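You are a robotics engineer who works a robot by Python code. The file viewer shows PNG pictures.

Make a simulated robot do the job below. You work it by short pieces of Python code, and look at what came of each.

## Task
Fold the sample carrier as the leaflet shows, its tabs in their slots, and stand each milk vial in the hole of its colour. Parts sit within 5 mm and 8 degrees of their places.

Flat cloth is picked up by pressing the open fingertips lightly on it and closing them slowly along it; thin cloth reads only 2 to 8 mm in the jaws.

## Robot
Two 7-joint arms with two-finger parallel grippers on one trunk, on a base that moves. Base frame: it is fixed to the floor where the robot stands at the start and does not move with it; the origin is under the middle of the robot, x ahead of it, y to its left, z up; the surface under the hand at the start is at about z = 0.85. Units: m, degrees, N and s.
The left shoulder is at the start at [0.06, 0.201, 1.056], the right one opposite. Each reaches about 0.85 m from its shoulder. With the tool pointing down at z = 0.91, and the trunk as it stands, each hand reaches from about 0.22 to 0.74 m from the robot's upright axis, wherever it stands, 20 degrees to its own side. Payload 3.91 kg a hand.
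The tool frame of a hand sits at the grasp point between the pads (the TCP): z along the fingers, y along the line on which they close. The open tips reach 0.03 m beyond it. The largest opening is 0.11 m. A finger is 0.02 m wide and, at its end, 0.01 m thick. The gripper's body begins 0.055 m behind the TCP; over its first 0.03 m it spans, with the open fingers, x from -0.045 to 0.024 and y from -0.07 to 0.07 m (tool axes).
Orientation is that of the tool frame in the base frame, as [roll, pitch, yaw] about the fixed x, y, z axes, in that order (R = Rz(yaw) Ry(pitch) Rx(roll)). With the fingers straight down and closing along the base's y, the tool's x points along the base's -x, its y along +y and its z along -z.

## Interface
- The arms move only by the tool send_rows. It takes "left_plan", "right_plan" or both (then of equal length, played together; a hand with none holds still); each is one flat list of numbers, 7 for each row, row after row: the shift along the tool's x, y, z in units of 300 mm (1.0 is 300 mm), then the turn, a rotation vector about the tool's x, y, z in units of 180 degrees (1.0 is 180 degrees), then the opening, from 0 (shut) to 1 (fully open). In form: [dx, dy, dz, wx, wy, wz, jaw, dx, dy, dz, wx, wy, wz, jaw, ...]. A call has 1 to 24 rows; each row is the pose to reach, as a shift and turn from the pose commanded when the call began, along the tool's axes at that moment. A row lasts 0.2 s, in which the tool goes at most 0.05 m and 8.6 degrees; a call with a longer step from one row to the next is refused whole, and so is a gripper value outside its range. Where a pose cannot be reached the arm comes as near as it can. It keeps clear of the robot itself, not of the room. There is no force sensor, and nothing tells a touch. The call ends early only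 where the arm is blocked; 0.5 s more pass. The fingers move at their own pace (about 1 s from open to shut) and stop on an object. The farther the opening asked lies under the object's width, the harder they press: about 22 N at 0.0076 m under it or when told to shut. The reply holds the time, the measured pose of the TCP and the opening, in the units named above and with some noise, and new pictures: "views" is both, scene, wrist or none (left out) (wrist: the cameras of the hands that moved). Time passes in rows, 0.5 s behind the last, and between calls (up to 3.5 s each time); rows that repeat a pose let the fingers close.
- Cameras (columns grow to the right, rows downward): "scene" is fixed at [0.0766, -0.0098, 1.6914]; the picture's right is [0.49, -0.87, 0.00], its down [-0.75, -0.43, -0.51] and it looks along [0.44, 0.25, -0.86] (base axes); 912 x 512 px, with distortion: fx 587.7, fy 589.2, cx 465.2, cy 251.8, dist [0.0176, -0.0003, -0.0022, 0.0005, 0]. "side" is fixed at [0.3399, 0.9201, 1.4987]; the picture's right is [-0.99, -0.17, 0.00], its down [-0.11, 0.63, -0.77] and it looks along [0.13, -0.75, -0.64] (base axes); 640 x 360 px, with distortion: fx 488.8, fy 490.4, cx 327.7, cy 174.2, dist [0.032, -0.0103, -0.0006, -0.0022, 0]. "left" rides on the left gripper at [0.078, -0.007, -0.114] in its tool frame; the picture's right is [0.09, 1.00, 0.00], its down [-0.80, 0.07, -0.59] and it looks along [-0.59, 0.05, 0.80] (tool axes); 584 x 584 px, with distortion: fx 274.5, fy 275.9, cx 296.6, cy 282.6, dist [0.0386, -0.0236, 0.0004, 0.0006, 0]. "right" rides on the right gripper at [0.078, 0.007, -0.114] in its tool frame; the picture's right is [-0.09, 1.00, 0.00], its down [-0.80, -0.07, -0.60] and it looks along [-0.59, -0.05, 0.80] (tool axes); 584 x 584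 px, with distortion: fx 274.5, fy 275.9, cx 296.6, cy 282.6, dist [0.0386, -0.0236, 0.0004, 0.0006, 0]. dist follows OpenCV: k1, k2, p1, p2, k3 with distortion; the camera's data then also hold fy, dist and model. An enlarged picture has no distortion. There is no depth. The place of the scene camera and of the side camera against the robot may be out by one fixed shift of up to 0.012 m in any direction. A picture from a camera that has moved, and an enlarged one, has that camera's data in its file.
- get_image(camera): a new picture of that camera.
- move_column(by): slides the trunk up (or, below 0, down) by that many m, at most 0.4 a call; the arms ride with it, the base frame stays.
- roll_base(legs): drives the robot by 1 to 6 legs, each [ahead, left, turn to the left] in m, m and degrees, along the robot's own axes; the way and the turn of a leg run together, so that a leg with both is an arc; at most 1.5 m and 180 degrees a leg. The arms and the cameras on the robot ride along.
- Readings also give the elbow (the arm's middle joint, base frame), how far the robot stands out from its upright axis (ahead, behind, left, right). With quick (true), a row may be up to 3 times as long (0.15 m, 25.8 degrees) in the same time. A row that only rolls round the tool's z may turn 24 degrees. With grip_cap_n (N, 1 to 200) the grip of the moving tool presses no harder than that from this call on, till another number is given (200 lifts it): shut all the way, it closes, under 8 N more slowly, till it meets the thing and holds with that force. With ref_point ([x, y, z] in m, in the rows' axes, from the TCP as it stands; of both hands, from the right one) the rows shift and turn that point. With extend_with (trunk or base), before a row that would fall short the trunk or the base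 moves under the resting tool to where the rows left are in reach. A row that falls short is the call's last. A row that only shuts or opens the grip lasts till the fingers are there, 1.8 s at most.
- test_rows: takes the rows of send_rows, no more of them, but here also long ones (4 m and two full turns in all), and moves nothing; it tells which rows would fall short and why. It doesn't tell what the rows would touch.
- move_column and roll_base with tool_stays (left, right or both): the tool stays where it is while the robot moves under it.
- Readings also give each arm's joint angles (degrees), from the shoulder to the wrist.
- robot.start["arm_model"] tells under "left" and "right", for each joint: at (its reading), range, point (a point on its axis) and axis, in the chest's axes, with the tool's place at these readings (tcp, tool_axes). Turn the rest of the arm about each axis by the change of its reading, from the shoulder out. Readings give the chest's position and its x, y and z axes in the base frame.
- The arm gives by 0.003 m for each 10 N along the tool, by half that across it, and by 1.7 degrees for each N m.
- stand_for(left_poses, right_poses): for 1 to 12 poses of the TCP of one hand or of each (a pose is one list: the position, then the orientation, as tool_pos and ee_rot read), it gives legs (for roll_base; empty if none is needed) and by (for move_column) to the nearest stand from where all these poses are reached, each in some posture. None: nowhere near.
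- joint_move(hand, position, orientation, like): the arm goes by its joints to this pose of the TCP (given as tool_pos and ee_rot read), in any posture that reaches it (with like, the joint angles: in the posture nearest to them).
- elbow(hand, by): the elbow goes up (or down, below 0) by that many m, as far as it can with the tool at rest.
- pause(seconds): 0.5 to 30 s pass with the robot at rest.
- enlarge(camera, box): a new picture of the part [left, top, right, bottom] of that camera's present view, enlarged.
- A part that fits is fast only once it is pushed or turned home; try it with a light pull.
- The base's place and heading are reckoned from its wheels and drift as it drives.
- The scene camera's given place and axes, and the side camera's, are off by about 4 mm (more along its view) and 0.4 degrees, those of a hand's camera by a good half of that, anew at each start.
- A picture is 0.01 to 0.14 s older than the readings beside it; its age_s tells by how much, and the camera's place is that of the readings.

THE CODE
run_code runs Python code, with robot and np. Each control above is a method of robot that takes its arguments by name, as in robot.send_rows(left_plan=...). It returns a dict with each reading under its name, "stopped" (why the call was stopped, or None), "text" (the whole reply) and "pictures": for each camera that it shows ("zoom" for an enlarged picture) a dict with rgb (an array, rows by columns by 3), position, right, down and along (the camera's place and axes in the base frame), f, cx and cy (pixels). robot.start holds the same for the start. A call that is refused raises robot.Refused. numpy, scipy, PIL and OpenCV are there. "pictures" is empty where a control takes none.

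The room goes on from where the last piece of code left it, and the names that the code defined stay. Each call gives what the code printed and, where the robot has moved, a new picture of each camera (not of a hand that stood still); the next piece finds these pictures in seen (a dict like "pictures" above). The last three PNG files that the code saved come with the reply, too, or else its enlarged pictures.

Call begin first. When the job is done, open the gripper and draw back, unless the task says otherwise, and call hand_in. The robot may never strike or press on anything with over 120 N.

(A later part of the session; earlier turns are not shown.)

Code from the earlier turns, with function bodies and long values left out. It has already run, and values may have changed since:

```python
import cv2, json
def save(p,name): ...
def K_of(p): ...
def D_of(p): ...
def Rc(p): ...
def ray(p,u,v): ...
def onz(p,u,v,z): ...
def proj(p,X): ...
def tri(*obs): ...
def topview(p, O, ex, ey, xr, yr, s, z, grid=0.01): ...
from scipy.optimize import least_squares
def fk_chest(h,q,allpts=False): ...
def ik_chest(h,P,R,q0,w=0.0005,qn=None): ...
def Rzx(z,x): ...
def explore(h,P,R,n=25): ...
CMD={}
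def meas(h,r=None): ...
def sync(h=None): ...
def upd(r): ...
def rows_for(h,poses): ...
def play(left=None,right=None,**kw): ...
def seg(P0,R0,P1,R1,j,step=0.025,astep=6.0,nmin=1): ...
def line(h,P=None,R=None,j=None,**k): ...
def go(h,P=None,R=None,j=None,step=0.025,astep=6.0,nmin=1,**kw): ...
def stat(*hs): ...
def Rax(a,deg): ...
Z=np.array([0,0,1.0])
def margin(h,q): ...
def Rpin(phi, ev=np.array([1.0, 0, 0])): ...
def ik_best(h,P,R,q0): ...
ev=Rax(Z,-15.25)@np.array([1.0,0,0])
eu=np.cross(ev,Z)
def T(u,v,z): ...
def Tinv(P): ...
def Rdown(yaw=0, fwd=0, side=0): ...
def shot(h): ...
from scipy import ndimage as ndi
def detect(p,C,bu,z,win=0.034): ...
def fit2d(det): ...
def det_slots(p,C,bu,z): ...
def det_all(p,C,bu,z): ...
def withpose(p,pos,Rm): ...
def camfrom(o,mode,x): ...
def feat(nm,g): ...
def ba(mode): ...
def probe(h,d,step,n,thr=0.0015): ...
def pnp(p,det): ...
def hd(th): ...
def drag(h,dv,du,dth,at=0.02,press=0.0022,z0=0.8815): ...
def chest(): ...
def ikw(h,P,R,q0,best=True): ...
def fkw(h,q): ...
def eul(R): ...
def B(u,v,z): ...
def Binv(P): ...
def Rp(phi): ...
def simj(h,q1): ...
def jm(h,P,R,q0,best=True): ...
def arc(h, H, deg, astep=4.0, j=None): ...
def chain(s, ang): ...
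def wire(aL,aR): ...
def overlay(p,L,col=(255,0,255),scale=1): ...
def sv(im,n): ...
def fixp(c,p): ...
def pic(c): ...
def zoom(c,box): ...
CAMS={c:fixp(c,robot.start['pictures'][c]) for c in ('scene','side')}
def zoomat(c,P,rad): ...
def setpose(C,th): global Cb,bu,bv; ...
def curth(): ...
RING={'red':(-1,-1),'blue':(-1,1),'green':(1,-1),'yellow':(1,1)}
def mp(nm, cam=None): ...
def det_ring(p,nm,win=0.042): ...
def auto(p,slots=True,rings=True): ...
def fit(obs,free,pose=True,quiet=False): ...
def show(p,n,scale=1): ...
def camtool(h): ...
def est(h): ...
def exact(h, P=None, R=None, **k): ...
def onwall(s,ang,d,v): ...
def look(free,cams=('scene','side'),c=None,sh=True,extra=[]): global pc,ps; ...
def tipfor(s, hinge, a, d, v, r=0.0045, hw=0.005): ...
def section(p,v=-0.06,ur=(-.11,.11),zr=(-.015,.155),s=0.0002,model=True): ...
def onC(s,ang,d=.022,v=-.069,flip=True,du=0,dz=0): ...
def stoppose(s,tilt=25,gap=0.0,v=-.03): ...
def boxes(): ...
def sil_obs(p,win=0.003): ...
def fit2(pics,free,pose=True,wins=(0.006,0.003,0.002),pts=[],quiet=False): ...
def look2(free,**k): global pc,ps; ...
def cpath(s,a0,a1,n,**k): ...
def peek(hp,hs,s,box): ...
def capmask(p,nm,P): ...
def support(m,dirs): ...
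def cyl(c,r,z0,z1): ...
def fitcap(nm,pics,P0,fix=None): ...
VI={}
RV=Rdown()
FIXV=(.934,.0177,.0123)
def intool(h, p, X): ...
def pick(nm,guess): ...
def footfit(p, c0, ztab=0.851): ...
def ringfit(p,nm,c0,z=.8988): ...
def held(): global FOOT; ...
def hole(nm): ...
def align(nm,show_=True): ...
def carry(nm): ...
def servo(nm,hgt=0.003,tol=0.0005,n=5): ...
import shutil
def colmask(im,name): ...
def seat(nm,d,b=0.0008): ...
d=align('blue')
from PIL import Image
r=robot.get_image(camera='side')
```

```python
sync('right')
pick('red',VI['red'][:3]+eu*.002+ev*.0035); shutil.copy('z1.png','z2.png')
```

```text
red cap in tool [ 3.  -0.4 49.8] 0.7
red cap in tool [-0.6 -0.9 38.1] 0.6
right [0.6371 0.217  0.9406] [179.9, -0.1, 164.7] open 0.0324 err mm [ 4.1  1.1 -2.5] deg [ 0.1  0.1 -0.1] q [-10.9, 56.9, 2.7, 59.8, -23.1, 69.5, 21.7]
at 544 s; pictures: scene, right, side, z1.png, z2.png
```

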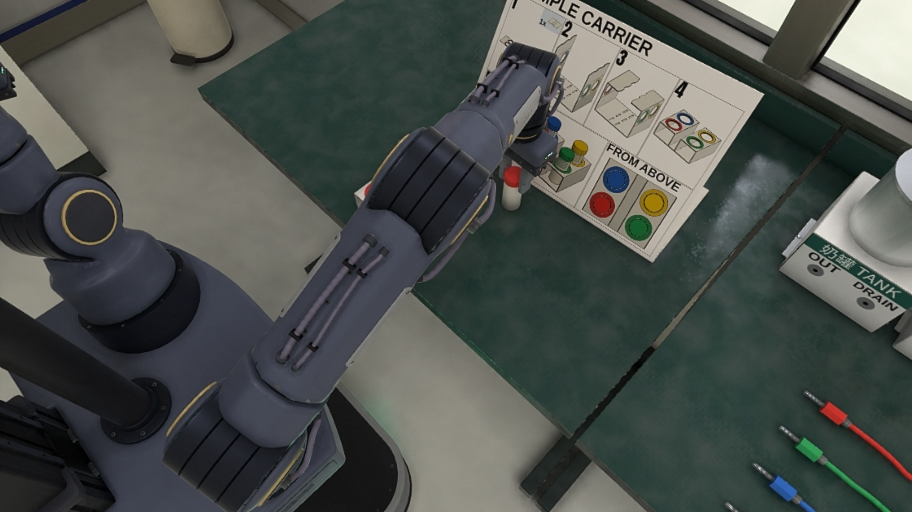

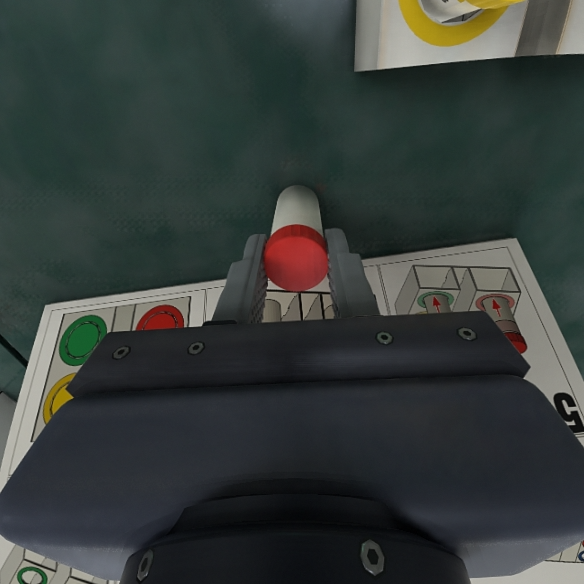

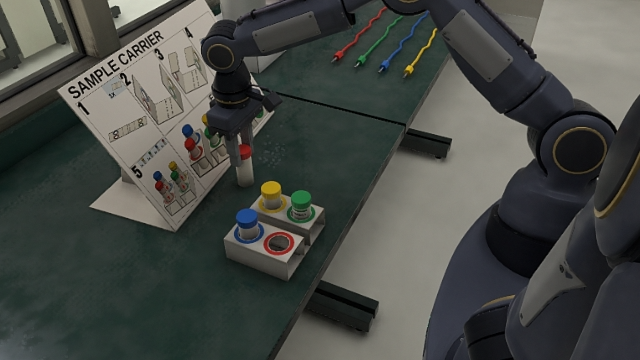

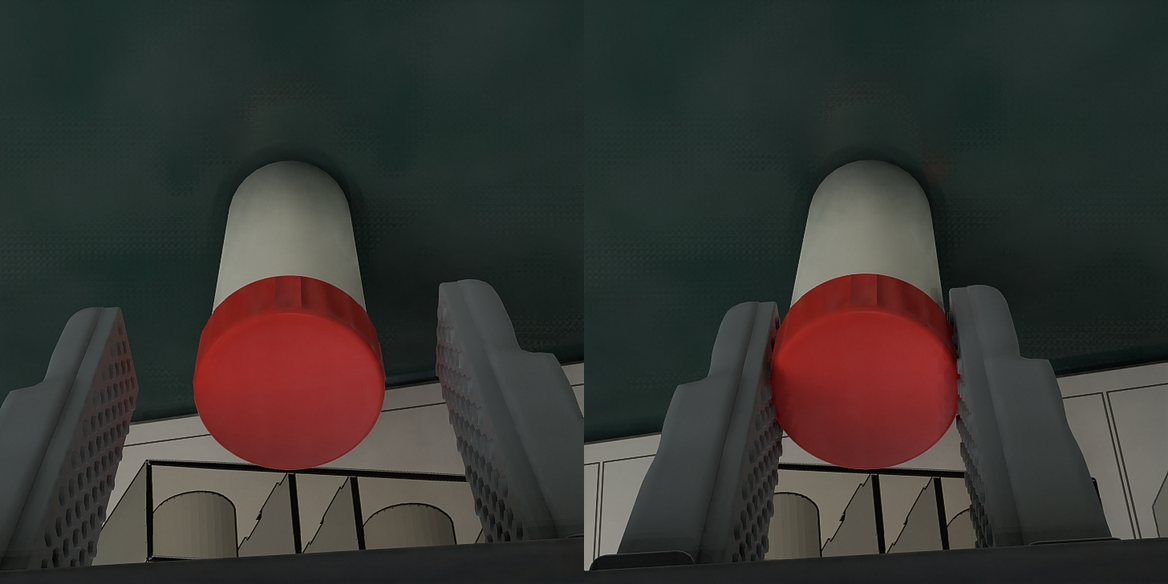

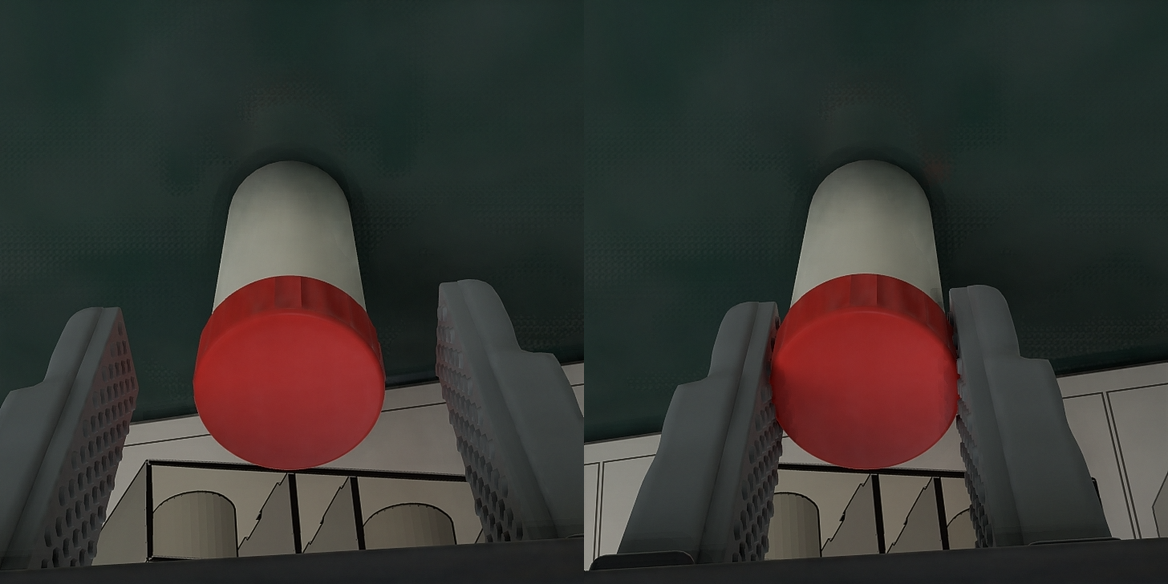

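```python
held(); carry('red'); d=servo('red',hgt=0.0025,tol=0.0007)
```

```text
foot in tool [ 0.3 -0.5 90.7] r 15.98 0.02
right [0.5206 0.4079 0.9977] [179.9, -0.1, 164.7] open 0.0324 err mm [ 3.9  1.8 -3. ] deg [ 0.1  0.1 -0.1] q [-32.5, 44.5, 5.5, 84.4, -21.7, 65.2, 48.3]
red ring - foot (u,v,z) mm [ 3.7 -5.4 -8.8] 43 0.01
red ring - foot (u,v,z) mm [-0.8  0.1 -4.5] 43 0.09
red ring - foot (u,v,z) mm [-0.2 -0.6 -2.7] 43 0.01
red ring - foot (u,v,z) mm [-0.2 -0.6 -2.7] 43 0.01
at 553 s; pictures: scene, right, side, z1.png
```

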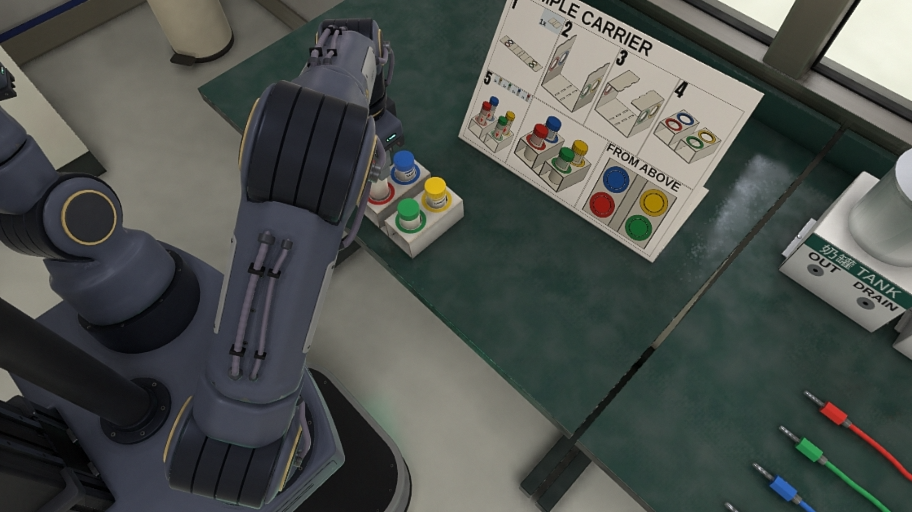

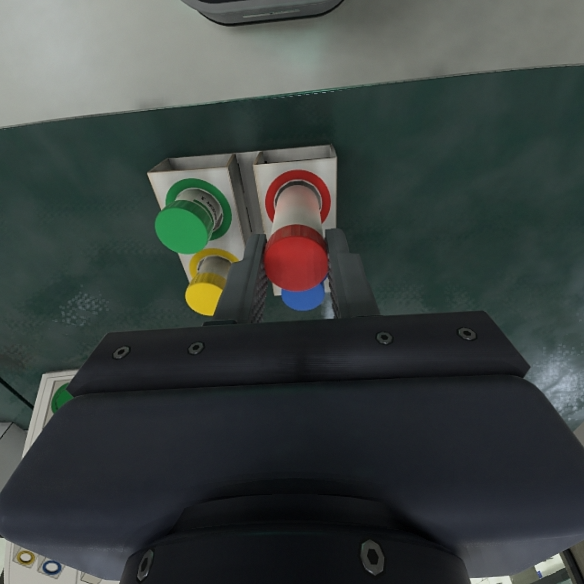

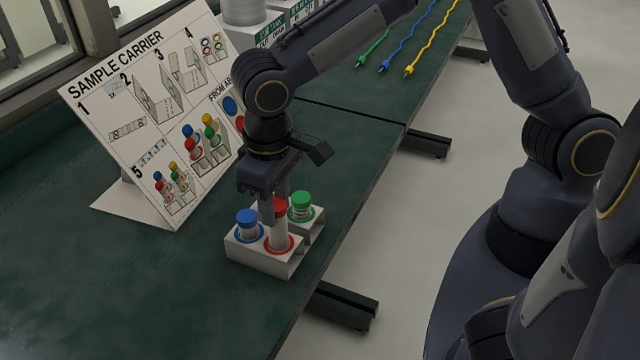

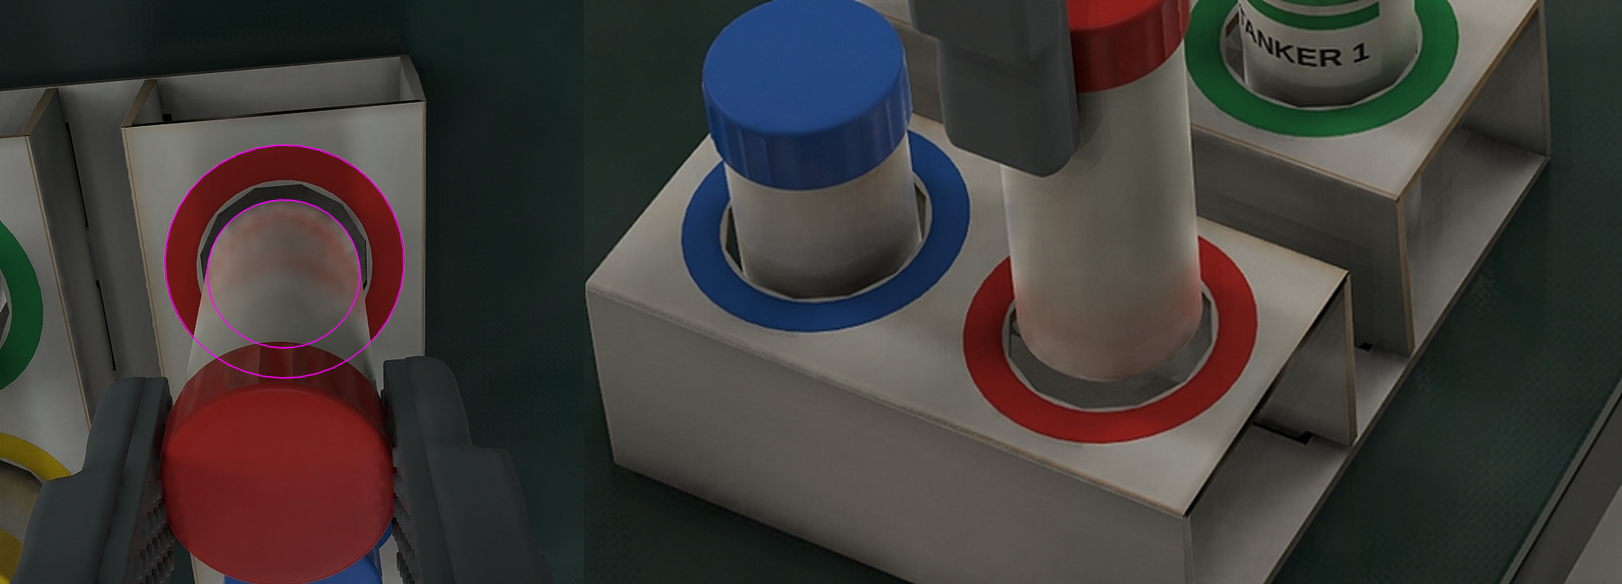

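```python
go('right',CMD['right'][0]-Z*.0075+np.array([d[0],d[1],0])*.6,step=0.002); go('right',nmin=1); d=align('red'); assert d[2]>0.0035
seat('red',d,b=0.0005)
```

```text
red ring - foot (u,v,z) mm [-1.3  1.1  5.7] 43 0.01
red ring - foot (u,v,z) mm [-0.6 -0.3 38.4] 41 0.0
red ring - foot (u,v,z) mm [ 1.  -0.1 45.7] 38 0.01
right [0.5154 0.4069 0.9432] [179.9, -0.1, 164.7] open 0.0324 err mm [ 3.  -0.  -1.6] deg [ 0.1  0.1 -0.1] q [-31.7, 48.2, 4.0, 89.2, -23.2, 56.6, 49.7]
at 563 s; pictures: scene, right, side, z1.png, z3.png
```

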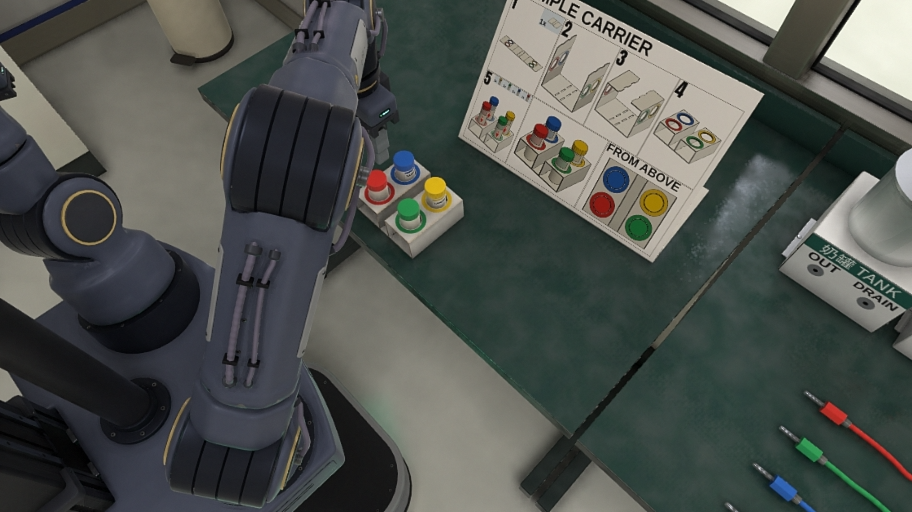

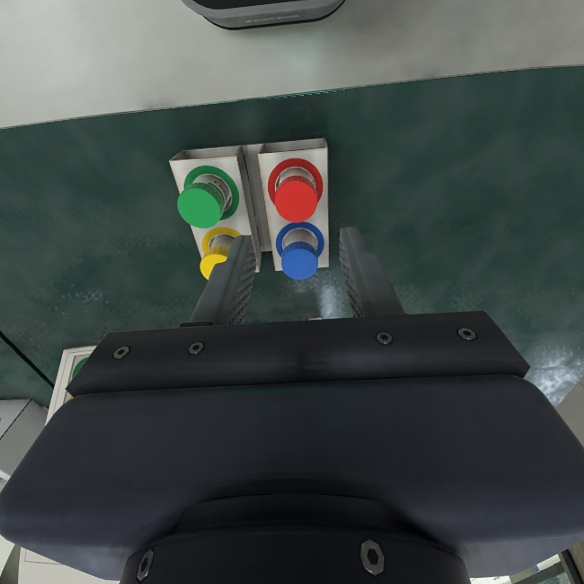

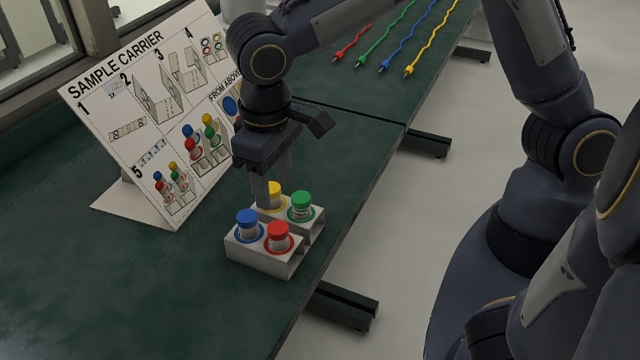

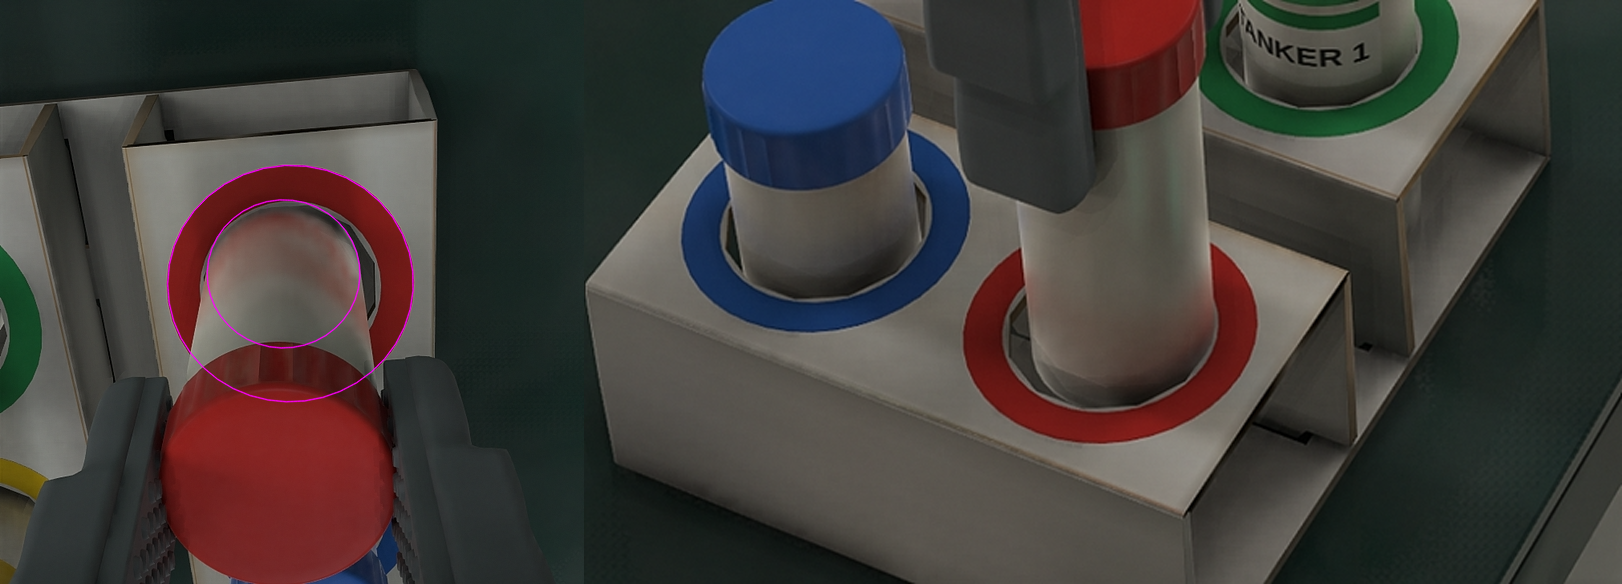

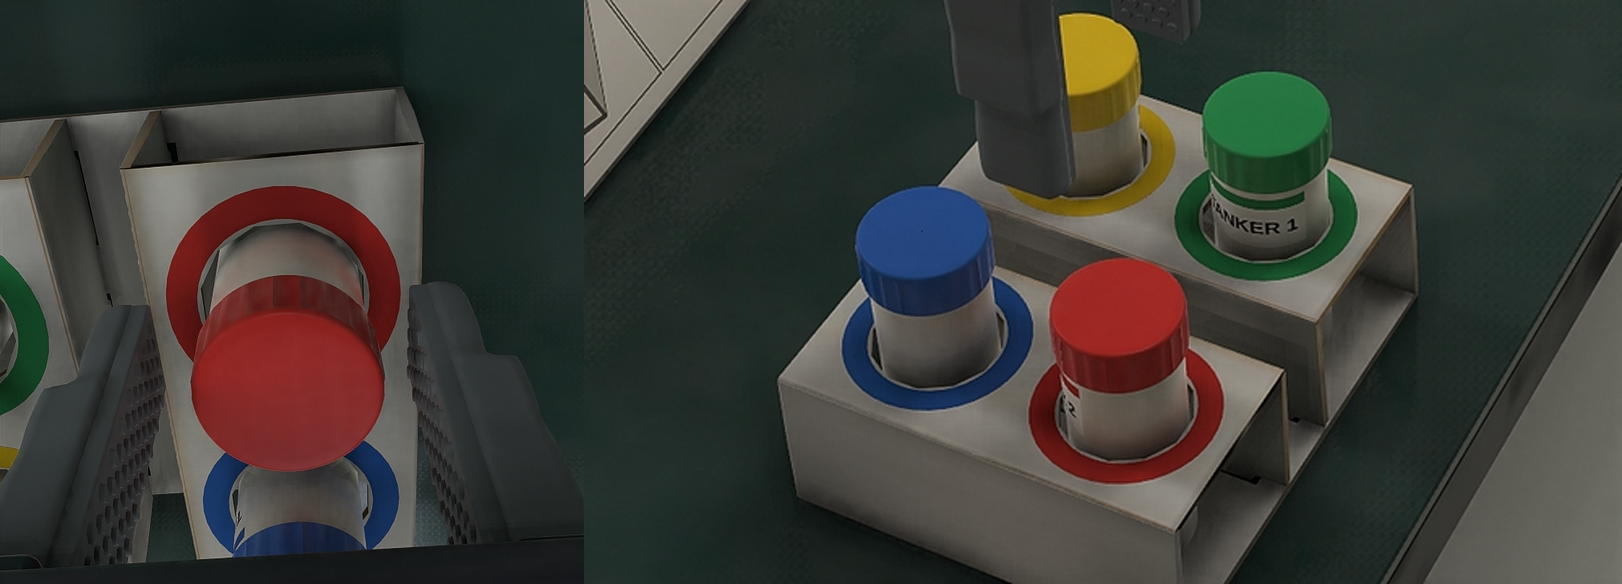

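```python
print(RING, FIXV)
c=B(0,0,0)
go('right',np.array([c[0],c[1],.85+.20])+ev*0.035,RV,j=1.0); go('right',nmin=2)
p1=zoom('right',[170,70,420,320])
sv(np.asarray(p1['rgb']).astype(np.uint8),'z1.png')
l=zoom('scene',[450,70,710,270]); sv(np.asarray(l['rgb']).astype(np.uint8),'z2.png')
```

```text
{'red': (-1, -1), 'blue': (-1, 1), 'green': (1, -1), 'yellow': (1, 1)} (0.934, 0.0177, 0.0123)
at 564 s; pictures: scene, right, side, z1.png, z2.png
```

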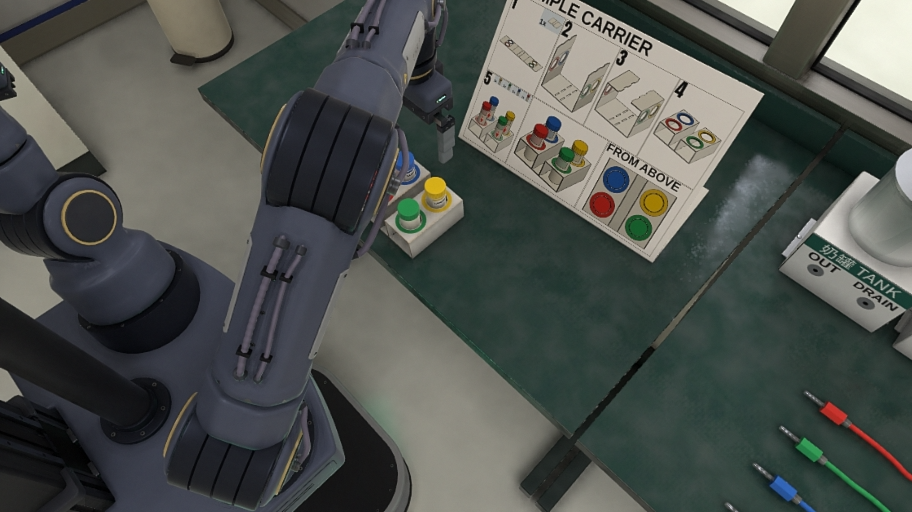

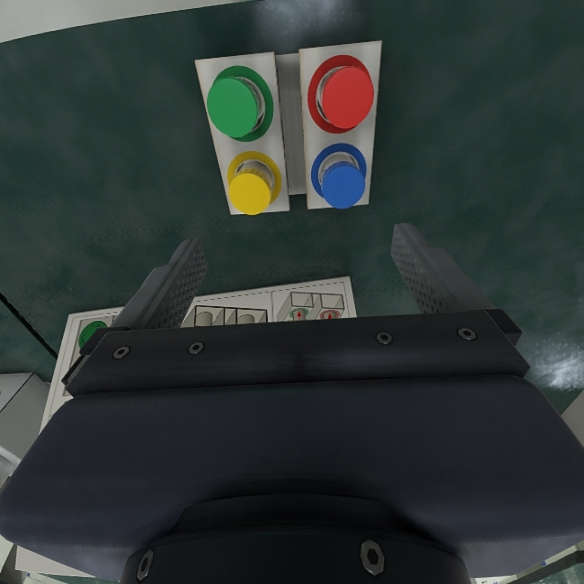

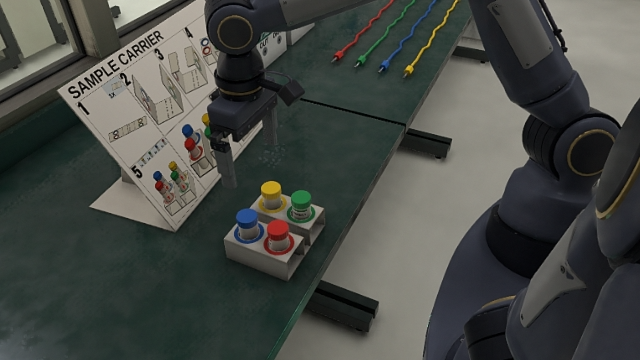

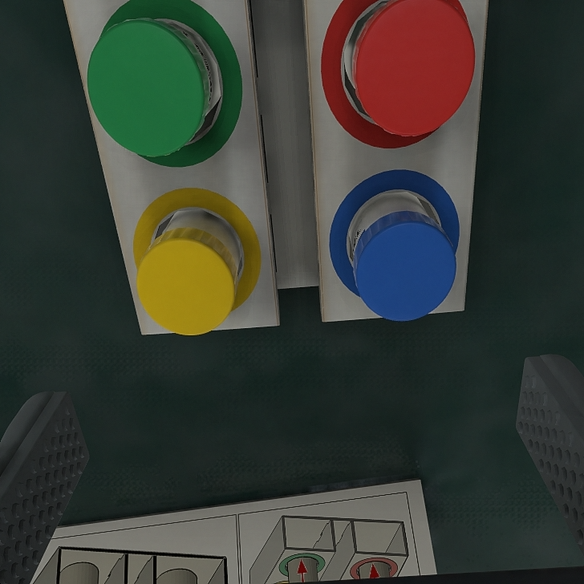

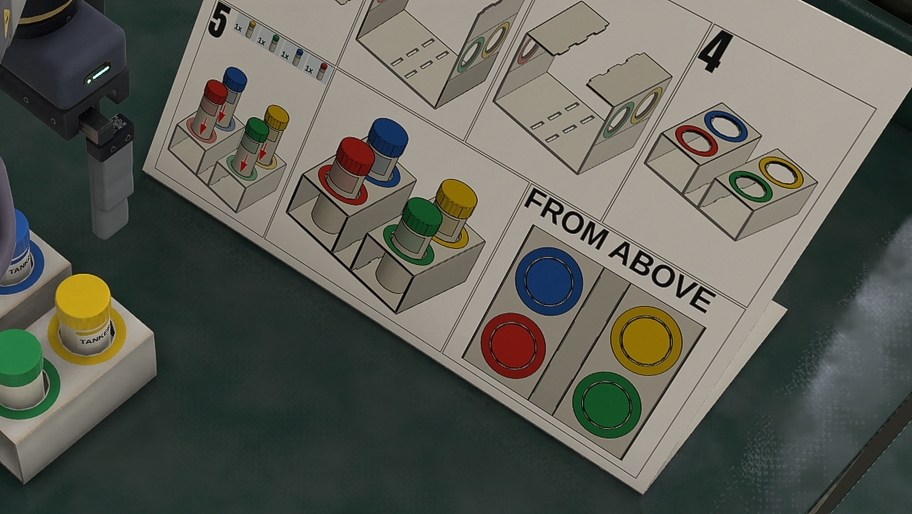

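```python
p=zoom('right',[180,20,400,240])
res={}
circ=lambda c,r:[c+r*(eu*np.cos(t)+ev*np.sin(t)) for t in np.linspace(0,2*np.pi,60)]
def ringall(p,nm,c0,z=.8988,R0=.0252):
    st=.0002; win=.036; im=topview(p,np.array([*c0[:2],z]),eu,ev,(-win,win),(-win,win),st,z,grid=0); m=ndi.gaussian_filter(colmask(im,nm).astype(float),1.5); c=np.zeros(2)
    for it in range(3):
        pts=[]
        for a in np.radians(np.arange(0,360,4)):
            d=np.array([np.sin(a),-np.cos(a)]); rr=np.linspace(.021,.029,81); P=c+rr[:,None]*d
            pr=ndi.map_coordinates(m,[(win-P[:,1])/st,(P[:,0]+win)/st],order=1); k=np.where((pr[:-1]>.5)&(pr[1:]<=.5))[0]
            if len(k): pts.append(P[k[-1]])
        pts=np.array(pts); s=least_squares(lambda x:(np.linalg.norm(pts-x,axis=1)-R0)*1000,c,x_scale=1e-3,loss='cauchy',f_scale=.2); c=s.x
    return np.array([*c0[:2],z])+eu*c[0]+ev*c[1],len(pts),np.median(np.abs(s.fun))
def captop(p,c0,z=.9345,R0=.0174):
    st=.0002; win=.03; im=np.asarray(topview(p,np.array([*c0[:2],z]),eu,ev,(-win,win),(-win,win),st,z,grid=0)).astype(float)
    g=np.sqrt(sum(ndi.gaussian_gradient_magnitude(im[...,k],1.2)**2 for k in range(3))); g=np.minimum(g,np.percentile(g,90))
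    a=np.linspace(0,2*np.pi,120,endpoint=False); best=None
    for R in np.arange(.0168,.0181,.0002):
        for du in np.arange(-.004,.0041,.0002):
            for dv in np.arange(-.004,.0041,.0002):
                s=ndi.map_coordinates(g,[(win-dv-R*np.sin(a))/st,(du+R*np.cos(a)+win)/st],order=1).mean()
                if best is None or s>best[0]: best=(s,du,dv,R)
    return np.array([*c0[:2],z])+eu*best[1]+ev*best[2],best[3]
L=[]
for nm in RING:
    c,n,e=ringall(p,nm,hole(nm)); k,R=captop(p,c); d=k-c; res[nm]=(c,k)
    print(nm,'ring(B)',(np.array(Binv(c))*1000).round(1),n,round(e,2),'cap-ring mm',(np.array([d@eu,d@ev])*1000).round(1),'R',round(R*1000,1))
    L+= [circ(c,.0252),circ(k,R)]
sv(overlay(p,L),'z1.png')
sv(np.asarray(topview(p,B(0,0,0.001),eu,ev,(-.09,.09),(-.09,.09),.0002,.851,grid=0)).astype(np.uint8),'z2.png')
```

```text
red ring(B) [-38.2 -26.4  48.8] 90 0.0 cap-ring mm [-1.  -0.4] R 17.2
blue ring(B) [-37.9  31.4  48.8] 71 0.08 cap-ring mm [0.2 1.2] R 17.0
green ring(B) [ 39.5 -26.9  48.8] 90 0.19 cap-ring mm [ 0.8 -1. ] R 17.0
yellow ring(B) [39.7 30.7 48.8] 70 0.1 cap-ring mm [-0.   0.8] R 17.0
at 564 s; pictures: z1.png, z2.png
```

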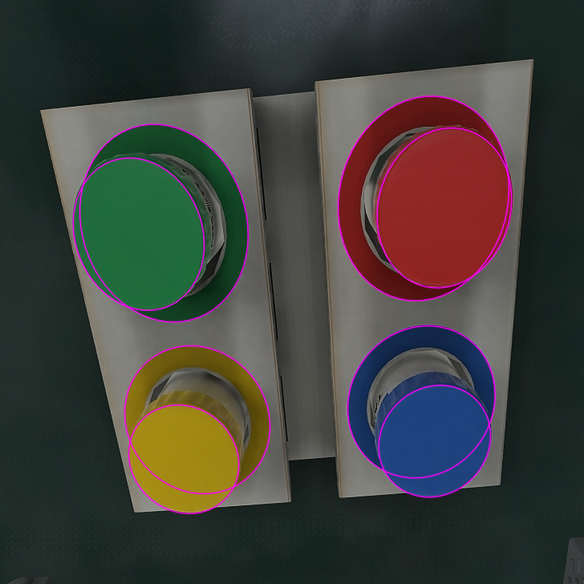

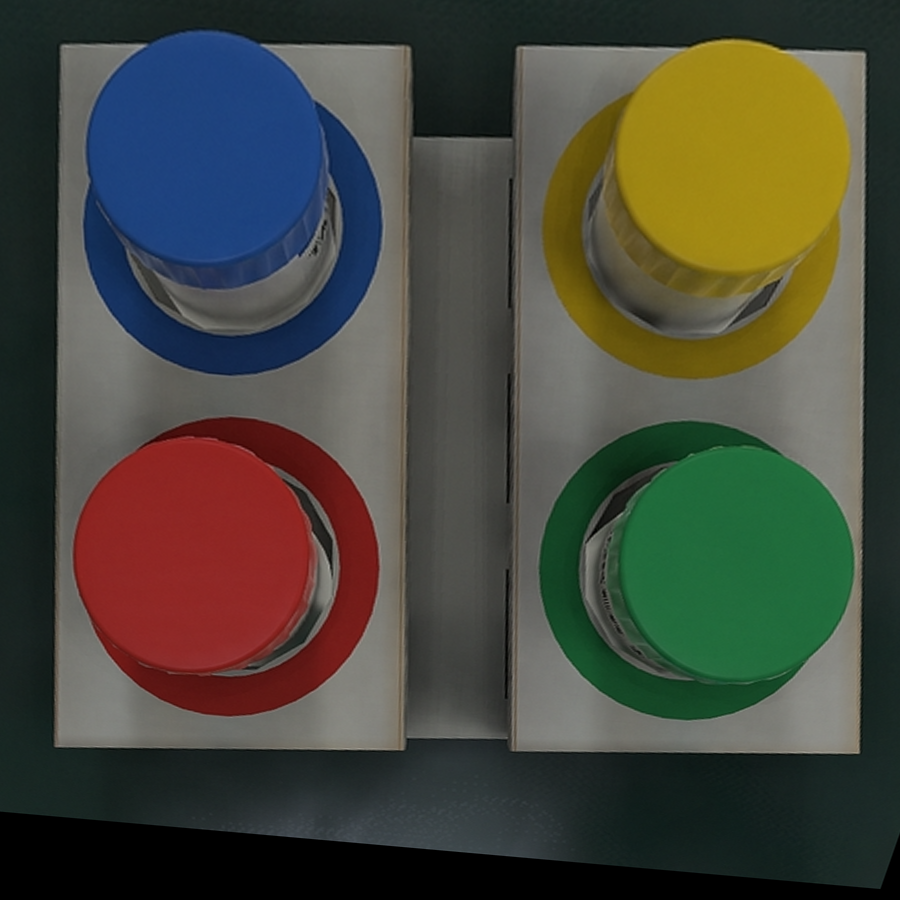

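```python
c=B(0,0,0)
go('right',np.array([c[0],c[1],.85+.20])-ev*0.10,RV,j=1.0)
go('right',np.array([c[0],c[1],.85+.10])-ev*0.14,RV,j=1.0,step=0.02); go('right',nmin=2); stat('right')
p=zoomat('right',B(0,-.05,.02),.085); sv(np.asarray(p['rgb']).astype(np.uint8),'z1.png')
go('right',np.array([c[0],c[1],.85+.22])-ev*0.16,RV)
go('right',T(0.25,-0.10,0.22),RV); stat('right')
sync('left'); go('left',j=1.0); stat('left')
robot.pause(seconds=3)
a=zoomat('side',B(0,0,.035),.085); sv(np.asarray(a['rgb']).astype(np.uint8),'z2.png')
b=zoomat('scene',B(0,0,.035),.085); sv(np.asarray(b['rgb']).astype(np.uint8),'z3.png')
```

```text
right [0.4004 0.3975 0.9498] [180.0, 0.2, 164.7] open 0.1102 err mm [ 4.2 -1.1 -0.2] deg [-0.1 -0.2 -0. ] q [-36.0, 34.3, 4.8, 114.0, -24.8, 47.7, 59.3]
right [0.2679 0.1453 1.0668] [-179.9, 0.2, 164.7] open 0.1102 err mm [ 4.7 -1.  -3.2] deg [-0.1 -0.2 -0.1] q [-16.0, -13.9, -11.7, 124.0, -23.9, 72.5, 12.3]
left [0.2838 0.9789 0.9677] [-179.8, -0.2, -125.3] open 0.1102 err mm [-0.5 -0.1 -0.3] deg [0. 0. 0.] q [28.5, -3.2, -58.1, 114.1, -4.7, 47.8, -14.3]
at 579 s; pictures: scene, right, left, side, z1.png, z2.png, z3.png
```

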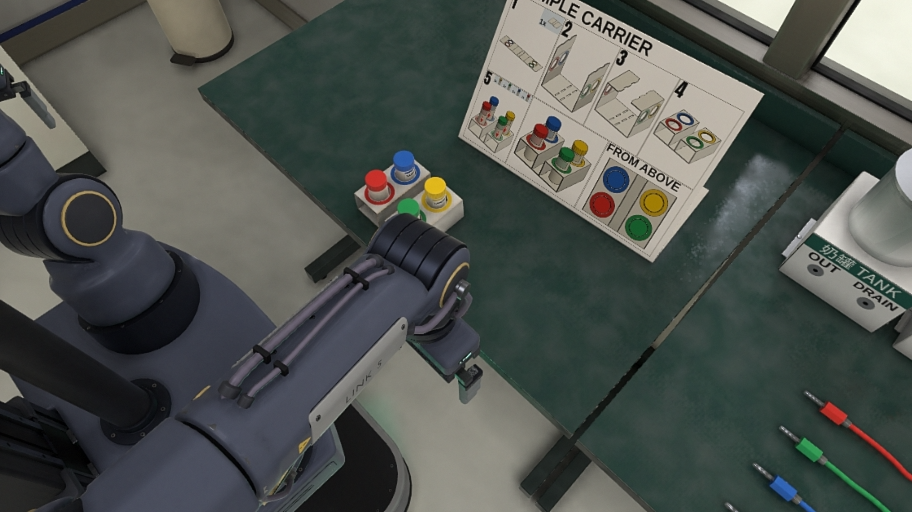

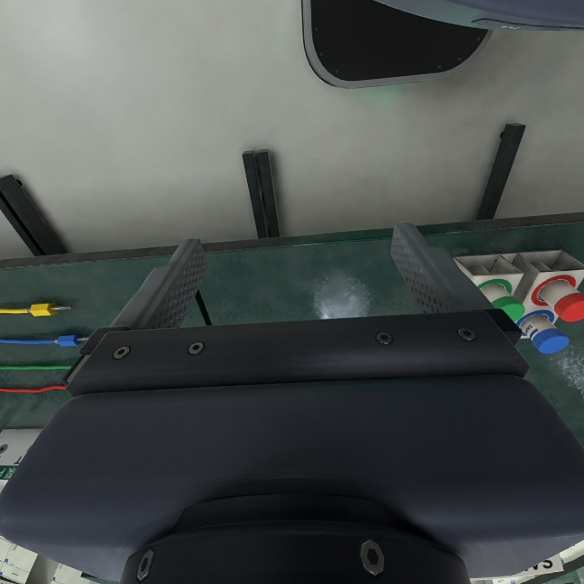

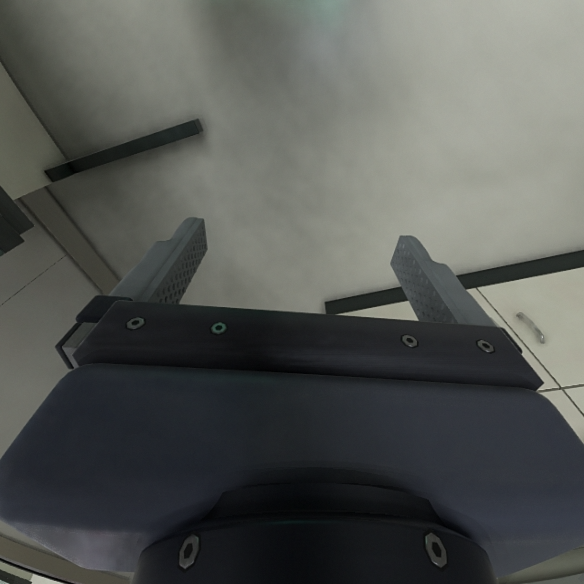

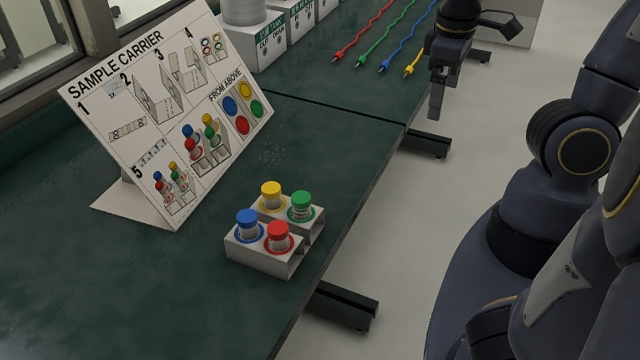

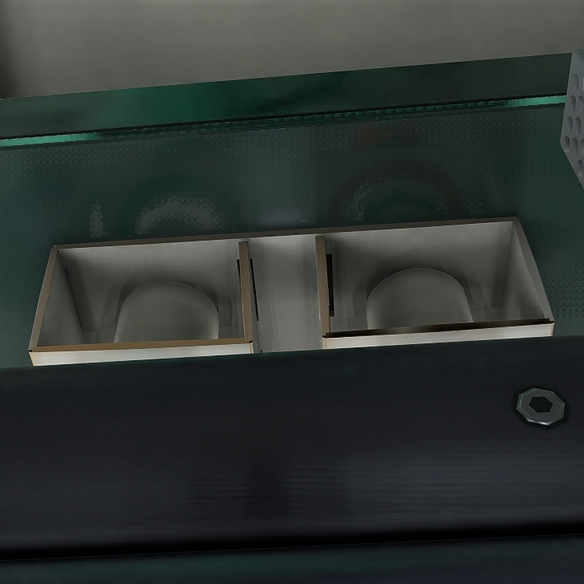

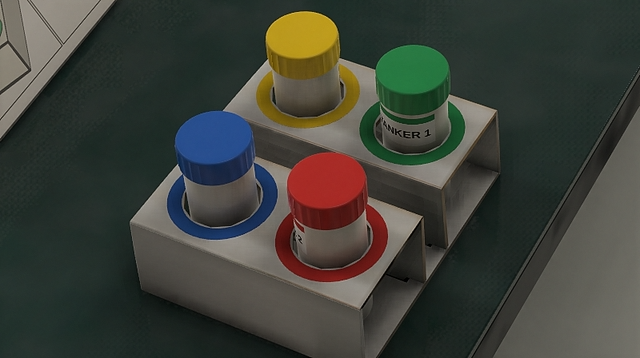

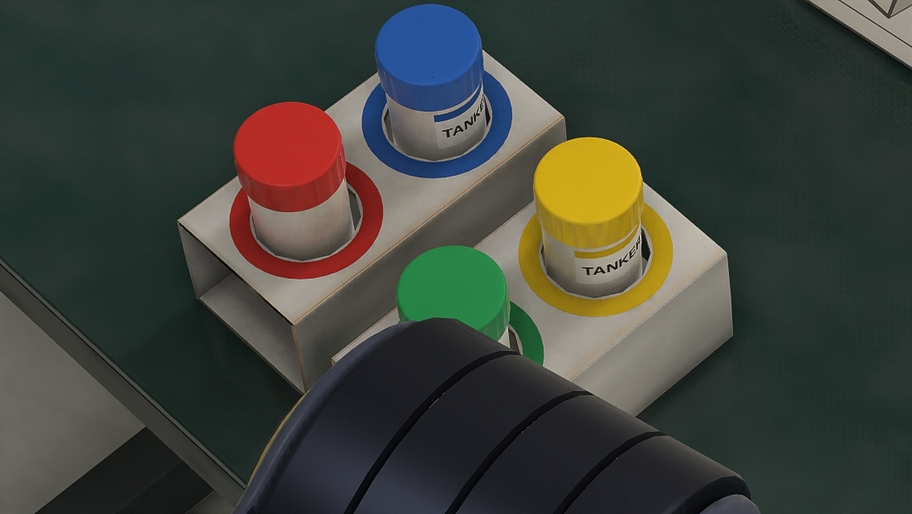

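Request:
hand_in()

```text
Handed in.
```

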